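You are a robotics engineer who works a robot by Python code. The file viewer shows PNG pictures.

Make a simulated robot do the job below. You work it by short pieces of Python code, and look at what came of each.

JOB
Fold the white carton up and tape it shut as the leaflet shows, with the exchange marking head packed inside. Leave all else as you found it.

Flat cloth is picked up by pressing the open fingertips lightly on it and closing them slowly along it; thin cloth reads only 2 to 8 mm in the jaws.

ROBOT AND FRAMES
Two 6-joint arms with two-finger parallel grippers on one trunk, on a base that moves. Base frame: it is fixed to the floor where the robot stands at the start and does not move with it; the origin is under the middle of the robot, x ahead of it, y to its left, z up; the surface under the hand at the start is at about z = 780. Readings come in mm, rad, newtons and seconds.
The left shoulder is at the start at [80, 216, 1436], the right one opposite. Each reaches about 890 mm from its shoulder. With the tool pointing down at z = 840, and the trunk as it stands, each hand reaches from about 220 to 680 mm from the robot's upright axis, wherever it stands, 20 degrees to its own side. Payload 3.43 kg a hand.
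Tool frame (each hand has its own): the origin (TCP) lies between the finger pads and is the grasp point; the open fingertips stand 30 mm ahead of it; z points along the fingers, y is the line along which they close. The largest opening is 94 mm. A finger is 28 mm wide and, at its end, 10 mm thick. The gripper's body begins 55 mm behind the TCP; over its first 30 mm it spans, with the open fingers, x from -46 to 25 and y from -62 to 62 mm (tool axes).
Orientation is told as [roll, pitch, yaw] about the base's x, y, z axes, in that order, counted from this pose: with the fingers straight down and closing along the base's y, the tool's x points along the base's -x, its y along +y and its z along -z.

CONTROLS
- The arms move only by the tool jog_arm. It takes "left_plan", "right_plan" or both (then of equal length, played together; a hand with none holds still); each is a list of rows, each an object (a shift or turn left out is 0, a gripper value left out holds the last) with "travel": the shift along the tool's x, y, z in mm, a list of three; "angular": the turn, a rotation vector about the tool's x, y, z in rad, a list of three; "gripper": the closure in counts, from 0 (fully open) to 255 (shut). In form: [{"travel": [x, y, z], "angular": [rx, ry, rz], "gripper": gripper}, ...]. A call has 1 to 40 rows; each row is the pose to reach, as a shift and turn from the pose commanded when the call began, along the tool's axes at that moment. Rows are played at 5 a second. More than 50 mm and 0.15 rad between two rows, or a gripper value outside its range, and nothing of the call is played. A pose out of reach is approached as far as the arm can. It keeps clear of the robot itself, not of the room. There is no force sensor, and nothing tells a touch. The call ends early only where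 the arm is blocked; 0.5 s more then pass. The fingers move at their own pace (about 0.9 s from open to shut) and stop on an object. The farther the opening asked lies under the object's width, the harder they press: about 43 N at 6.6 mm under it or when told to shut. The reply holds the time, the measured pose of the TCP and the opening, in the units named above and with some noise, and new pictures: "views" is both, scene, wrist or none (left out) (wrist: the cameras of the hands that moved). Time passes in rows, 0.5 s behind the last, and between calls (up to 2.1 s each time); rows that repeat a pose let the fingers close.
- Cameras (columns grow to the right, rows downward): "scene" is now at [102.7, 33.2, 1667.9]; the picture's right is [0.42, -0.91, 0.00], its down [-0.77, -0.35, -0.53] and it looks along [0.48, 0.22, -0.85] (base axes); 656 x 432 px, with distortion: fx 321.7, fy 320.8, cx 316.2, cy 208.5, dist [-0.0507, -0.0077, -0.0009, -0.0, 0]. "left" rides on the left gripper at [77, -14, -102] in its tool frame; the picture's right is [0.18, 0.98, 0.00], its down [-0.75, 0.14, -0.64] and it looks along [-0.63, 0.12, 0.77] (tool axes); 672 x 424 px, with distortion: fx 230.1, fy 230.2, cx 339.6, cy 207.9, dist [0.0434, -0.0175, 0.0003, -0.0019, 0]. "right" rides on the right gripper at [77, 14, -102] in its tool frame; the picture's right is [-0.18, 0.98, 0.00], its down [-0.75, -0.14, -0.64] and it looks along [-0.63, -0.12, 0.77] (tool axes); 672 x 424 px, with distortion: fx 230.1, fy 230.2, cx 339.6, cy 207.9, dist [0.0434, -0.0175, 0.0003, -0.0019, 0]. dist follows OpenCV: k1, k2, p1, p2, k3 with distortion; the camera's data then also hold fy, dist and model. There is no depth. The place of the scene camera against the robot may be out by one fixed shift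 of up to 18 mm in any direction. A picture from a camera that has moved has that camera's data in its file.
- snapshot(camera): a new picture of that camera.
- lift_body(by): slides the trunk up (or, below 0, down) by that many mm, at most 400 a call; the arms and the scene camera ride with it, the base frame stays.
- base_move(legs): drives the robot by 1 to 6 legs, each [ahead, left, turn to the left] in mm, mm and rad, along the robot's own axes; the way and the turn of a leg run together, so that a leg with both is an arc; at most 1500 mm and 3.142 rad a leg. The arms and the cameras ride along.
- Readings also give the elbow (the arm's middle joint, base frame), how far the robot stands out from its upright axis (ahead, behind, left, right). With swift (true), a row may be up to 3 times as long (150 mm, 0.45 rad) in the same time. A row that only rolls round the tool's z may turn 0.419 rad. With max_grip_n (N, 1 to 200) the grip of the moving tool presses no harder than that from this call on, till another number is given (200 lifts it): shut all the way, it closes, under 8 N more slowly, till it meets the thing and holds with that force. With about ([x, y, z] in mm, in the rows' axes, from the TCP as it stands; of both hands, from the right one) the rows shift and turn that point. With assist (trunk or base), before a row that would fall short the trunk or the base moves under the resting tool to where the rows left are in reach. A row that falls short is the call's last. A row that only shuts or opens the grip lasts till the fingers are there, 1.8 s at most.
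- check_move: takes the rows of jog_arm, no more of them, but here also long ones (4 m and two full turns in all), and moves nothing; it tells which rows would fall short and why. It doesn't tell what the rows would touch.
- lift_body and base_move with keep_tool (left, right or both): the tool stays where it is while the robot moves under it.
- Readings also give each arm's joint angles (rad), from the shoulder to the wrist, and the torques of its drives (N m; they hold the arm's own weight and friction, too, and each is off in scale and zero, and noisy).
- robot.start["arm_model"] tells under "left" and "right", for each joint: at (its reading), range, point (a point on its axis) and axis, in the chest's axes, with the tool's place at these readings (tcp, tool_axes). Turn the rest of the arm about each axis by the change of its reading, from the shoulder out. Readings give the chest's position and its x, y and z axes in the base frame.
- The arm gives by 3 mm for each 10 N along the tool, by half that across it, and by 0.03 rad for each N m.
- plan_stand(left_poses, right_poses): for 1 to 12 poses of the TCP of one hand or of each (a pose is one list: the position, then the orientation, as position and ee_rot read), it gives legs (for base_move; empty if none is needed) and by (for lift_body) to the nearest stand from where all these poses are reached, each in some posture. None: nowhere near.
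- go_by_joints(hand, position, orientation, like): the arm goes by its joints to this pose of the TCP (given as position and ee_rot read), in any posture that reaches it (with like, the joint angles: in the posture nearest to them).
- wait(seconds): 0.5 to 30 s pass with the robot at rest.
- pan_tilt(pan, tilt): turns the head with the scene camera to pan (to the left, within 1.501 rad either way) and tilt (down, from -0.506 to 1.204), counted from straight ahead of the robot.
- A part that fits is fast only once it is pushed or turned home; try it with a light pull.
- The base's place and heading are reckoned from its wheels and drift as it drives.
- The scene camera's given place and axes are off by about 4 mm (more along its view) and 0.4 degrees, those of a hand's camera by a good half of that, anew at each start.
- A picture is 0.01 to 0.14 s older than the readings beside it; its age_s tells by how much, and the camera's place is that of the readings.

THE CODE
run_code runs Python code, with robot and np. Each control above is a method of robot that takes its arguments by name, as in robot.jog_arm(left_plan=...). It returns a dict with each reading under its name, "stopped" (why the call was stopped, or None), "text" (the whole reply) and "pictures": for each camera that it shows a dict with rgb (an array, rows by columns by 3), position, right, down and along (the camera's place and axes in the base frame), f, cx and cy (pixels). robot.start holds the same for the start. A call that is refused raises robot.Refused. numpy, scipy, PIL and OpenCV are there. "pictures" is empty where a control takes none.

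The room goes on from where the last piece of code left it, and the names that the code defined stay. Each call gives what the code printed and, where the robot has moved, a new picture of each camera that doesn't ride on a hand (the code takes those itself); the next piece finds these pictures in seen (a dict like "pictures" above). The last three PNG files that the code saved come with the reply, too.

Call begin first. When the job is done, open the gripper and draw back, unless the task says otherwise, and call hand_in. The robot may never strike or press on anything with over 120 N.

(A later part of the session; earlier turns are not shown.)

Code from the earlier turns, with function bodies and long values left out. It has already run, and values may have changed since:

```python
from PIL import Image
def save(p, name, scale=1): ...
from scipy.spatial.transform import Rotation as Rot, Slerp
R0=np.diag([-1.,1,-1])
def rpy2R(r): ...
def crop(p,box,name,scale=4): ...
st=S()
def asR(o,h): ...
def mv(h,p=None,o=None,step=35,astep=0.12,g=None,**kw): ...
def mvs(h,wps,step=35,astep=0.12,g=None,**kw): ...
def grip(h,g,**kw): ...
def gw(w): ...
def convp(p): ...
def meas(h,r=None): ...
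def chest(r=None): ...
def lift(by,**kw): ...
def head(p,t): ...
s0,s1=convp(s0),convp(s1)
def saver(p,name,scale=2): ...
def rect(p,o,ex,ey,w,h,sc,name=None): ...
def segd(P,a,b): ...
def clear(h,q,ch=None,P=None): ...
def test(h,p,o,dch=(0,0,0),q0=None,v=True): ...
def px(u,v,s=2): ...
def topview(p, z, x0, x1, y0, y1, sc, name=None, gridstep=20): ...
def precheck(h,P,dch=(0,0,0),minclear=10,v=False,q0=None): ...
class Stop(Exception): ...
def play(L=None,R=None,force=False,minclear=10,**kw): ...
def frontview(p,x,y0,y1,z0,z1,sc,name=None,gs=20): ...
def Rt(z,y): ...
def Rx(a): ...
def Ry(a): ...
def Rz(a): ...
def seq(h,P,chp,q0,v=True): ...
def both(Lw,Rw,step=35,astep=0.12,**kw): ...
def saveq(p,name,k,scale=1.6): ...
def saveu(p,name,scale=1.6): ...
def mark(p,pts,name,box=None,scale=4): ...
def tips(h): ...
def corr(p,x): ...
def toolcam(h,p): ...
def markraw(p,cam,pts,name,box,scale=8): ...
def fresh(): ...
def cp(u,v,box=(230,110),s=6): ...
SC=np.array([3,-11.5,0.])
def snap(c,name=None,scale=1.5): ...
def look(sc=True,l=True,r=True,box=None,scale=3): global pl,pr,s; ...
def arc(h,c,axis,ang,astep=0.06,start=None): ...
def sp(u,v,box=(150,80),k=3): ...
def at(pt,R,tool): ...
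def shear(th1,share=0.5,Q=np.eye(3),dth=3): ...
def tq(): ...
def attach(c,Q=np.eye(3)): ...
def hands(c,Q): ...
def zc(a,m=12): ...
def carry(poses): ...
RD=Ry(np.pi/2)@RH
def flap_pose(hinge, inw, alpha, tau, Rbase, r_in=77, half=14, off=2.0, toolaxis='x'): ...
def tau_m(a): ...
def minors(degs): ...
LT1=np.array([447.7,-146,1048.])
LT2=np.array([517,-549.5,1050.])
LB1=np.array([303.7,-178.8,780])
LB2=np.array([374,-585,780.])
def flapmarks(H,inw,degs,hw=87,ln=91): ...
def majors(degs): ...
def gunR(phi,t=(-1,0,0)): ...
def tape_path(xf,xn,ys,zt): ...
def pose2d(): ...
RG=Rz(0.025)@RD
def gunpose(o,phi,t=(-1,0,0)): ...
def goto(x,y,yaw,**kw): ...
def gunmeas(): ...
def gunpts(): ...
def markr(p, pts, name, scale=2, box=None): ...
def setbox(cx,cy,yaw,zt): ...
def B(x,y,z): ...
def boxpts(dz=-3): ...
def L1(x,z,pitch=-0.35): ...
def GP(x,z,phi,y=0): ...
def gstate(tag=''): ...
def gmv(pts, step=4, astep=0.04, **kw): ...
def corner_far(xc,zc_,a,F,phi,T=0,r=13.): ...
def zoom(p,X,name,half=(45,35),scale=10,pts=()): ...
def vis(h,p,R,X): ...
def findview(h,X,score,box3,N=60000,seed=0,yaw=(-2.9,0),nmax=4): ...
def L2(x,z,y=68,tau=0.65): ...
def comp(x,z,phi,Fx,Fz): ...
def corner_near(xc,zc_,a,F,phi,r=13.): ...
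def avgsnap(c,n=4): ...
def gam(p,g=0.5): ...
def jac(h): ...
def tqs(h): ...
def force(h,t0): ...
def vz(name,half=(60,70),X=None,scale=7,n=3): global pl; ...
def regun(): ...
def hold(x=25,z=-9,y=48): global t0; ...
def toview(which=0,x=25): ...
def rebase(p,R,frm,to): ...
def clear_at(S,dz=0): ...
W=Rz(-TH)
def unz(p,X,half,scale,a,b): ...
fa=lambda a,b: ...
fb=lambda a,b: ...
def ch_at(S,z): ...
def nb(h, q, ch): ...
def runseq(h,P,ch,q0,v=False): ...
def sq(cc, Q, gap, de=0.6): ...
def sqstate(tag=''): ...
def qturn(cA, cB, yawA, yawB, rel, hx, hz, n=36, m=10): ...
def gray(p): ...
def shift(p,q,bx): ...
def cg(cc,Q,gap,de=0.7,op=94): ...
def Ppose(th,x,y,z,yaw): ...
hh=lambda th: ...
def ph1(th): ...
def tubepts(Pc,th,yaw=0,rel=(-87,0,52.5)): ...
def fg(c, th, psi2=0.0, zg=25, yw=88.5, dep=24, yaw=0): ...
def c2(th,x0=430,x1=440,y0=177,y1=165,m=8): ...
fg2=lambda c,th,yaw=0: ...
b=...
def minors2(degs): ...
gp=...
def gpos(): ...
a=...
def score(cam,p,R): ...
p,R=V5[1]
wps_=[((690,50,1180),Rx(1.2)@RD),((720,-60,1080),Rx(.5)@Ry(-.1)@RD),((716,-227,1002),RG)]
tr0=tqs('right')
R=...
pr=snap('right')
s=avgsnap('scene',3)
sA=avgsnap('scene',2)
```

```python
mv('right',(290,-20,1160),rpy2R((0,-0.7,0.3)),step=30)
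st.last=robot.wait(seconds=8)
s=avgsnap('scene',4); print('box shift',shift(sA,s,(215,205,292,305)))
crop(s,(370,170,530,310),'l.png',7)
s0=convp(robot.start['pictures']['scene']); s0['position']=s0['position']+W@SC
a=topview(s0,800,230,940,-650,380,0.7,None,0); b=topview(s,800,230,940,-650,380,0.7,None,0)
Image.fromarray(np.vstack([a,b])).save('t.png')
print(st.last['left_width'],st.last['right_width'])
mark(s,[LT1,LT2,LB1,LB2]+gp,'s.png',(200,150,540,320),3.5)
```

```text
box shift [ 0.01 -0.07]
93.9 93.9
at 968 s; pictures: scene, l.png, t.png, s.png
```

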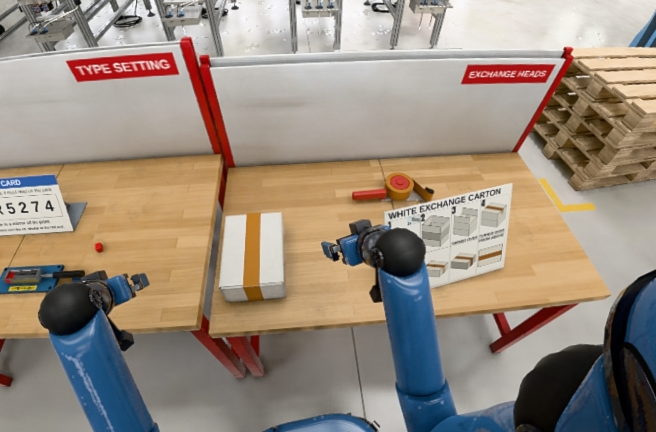

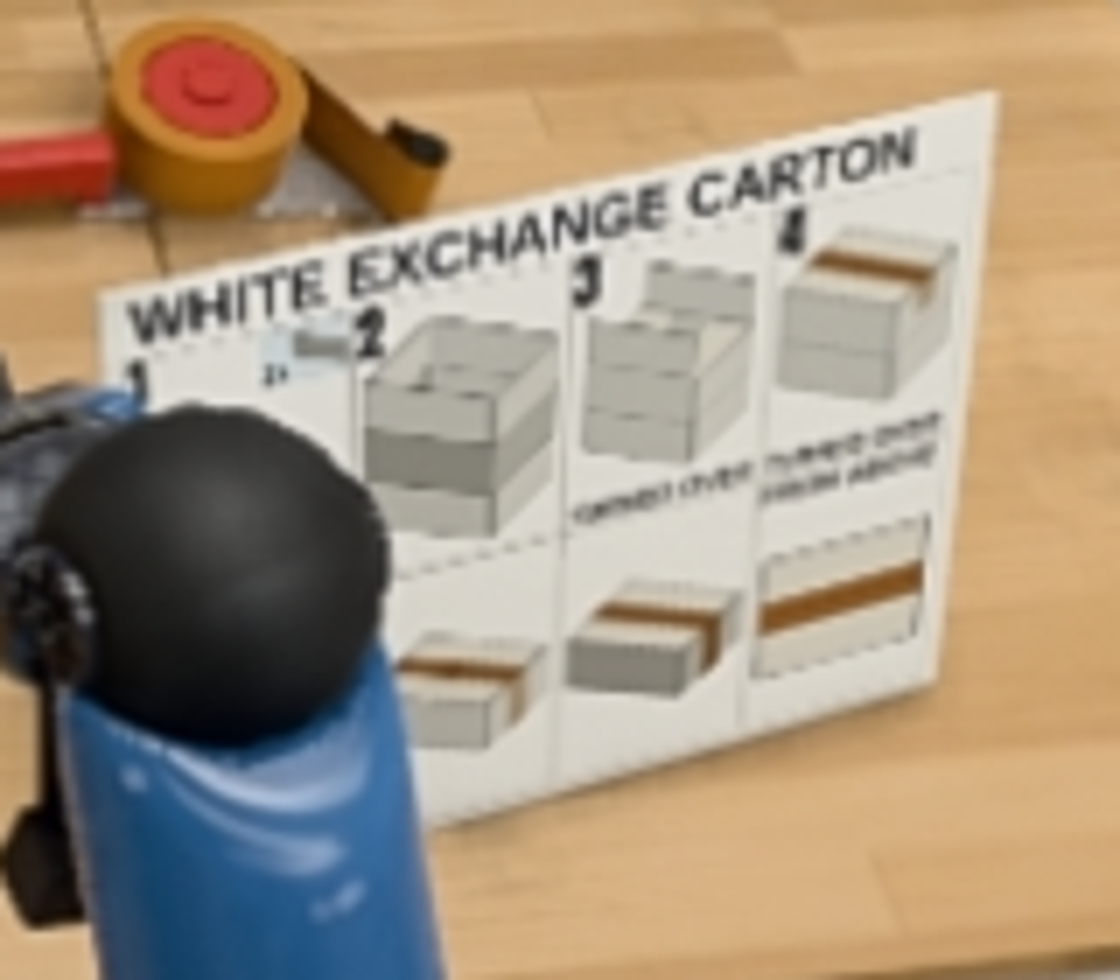

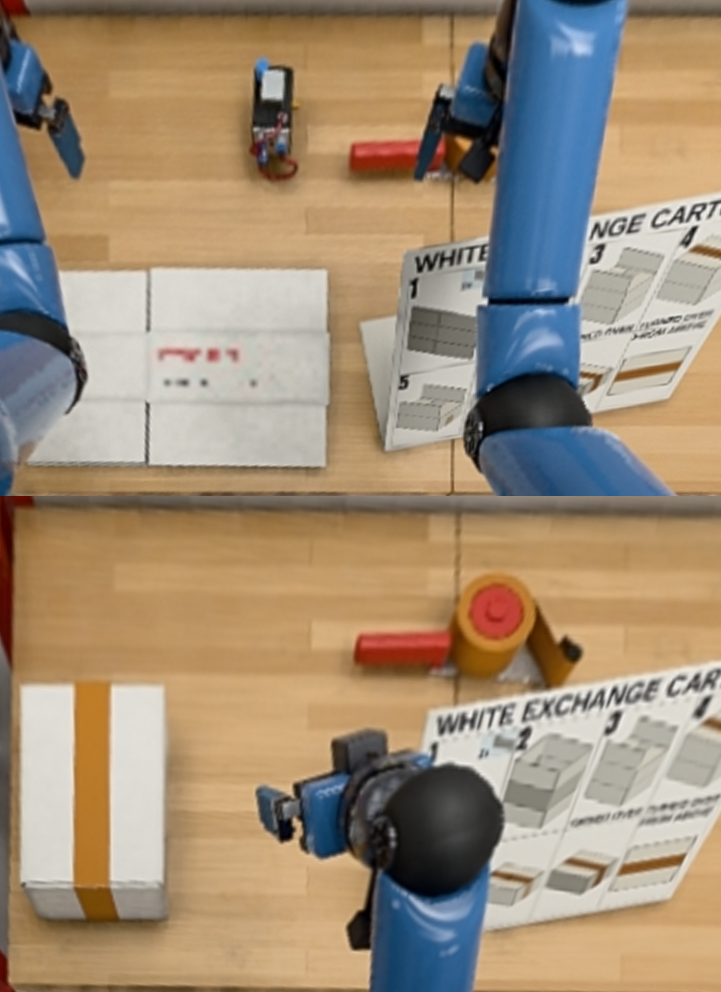

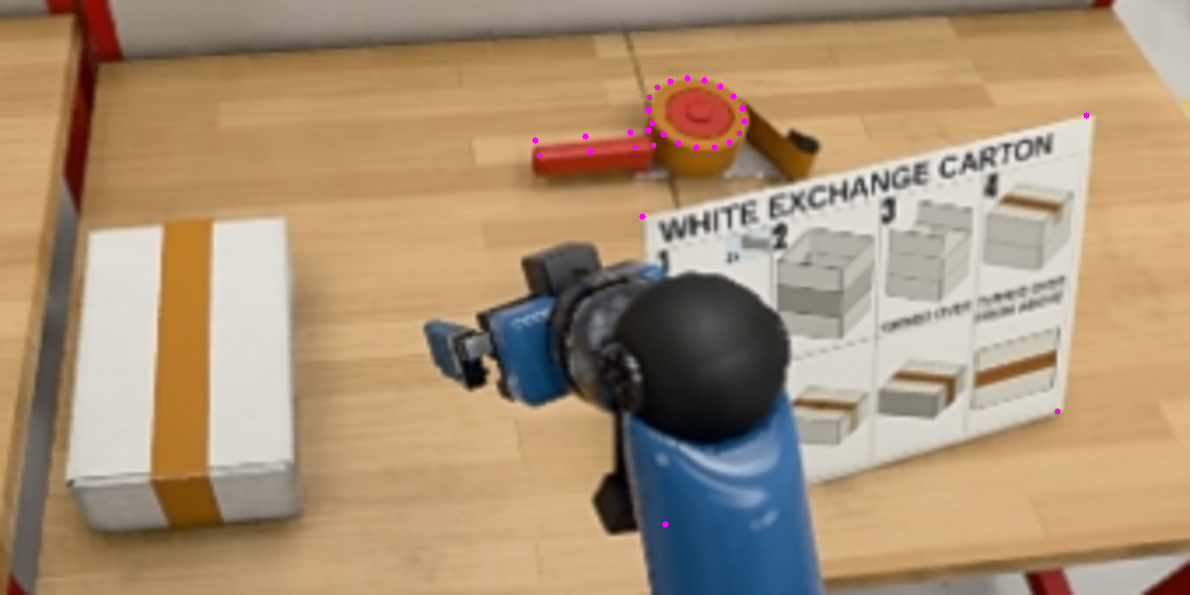

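Request:
hand_in()

```text
Handed in.
```

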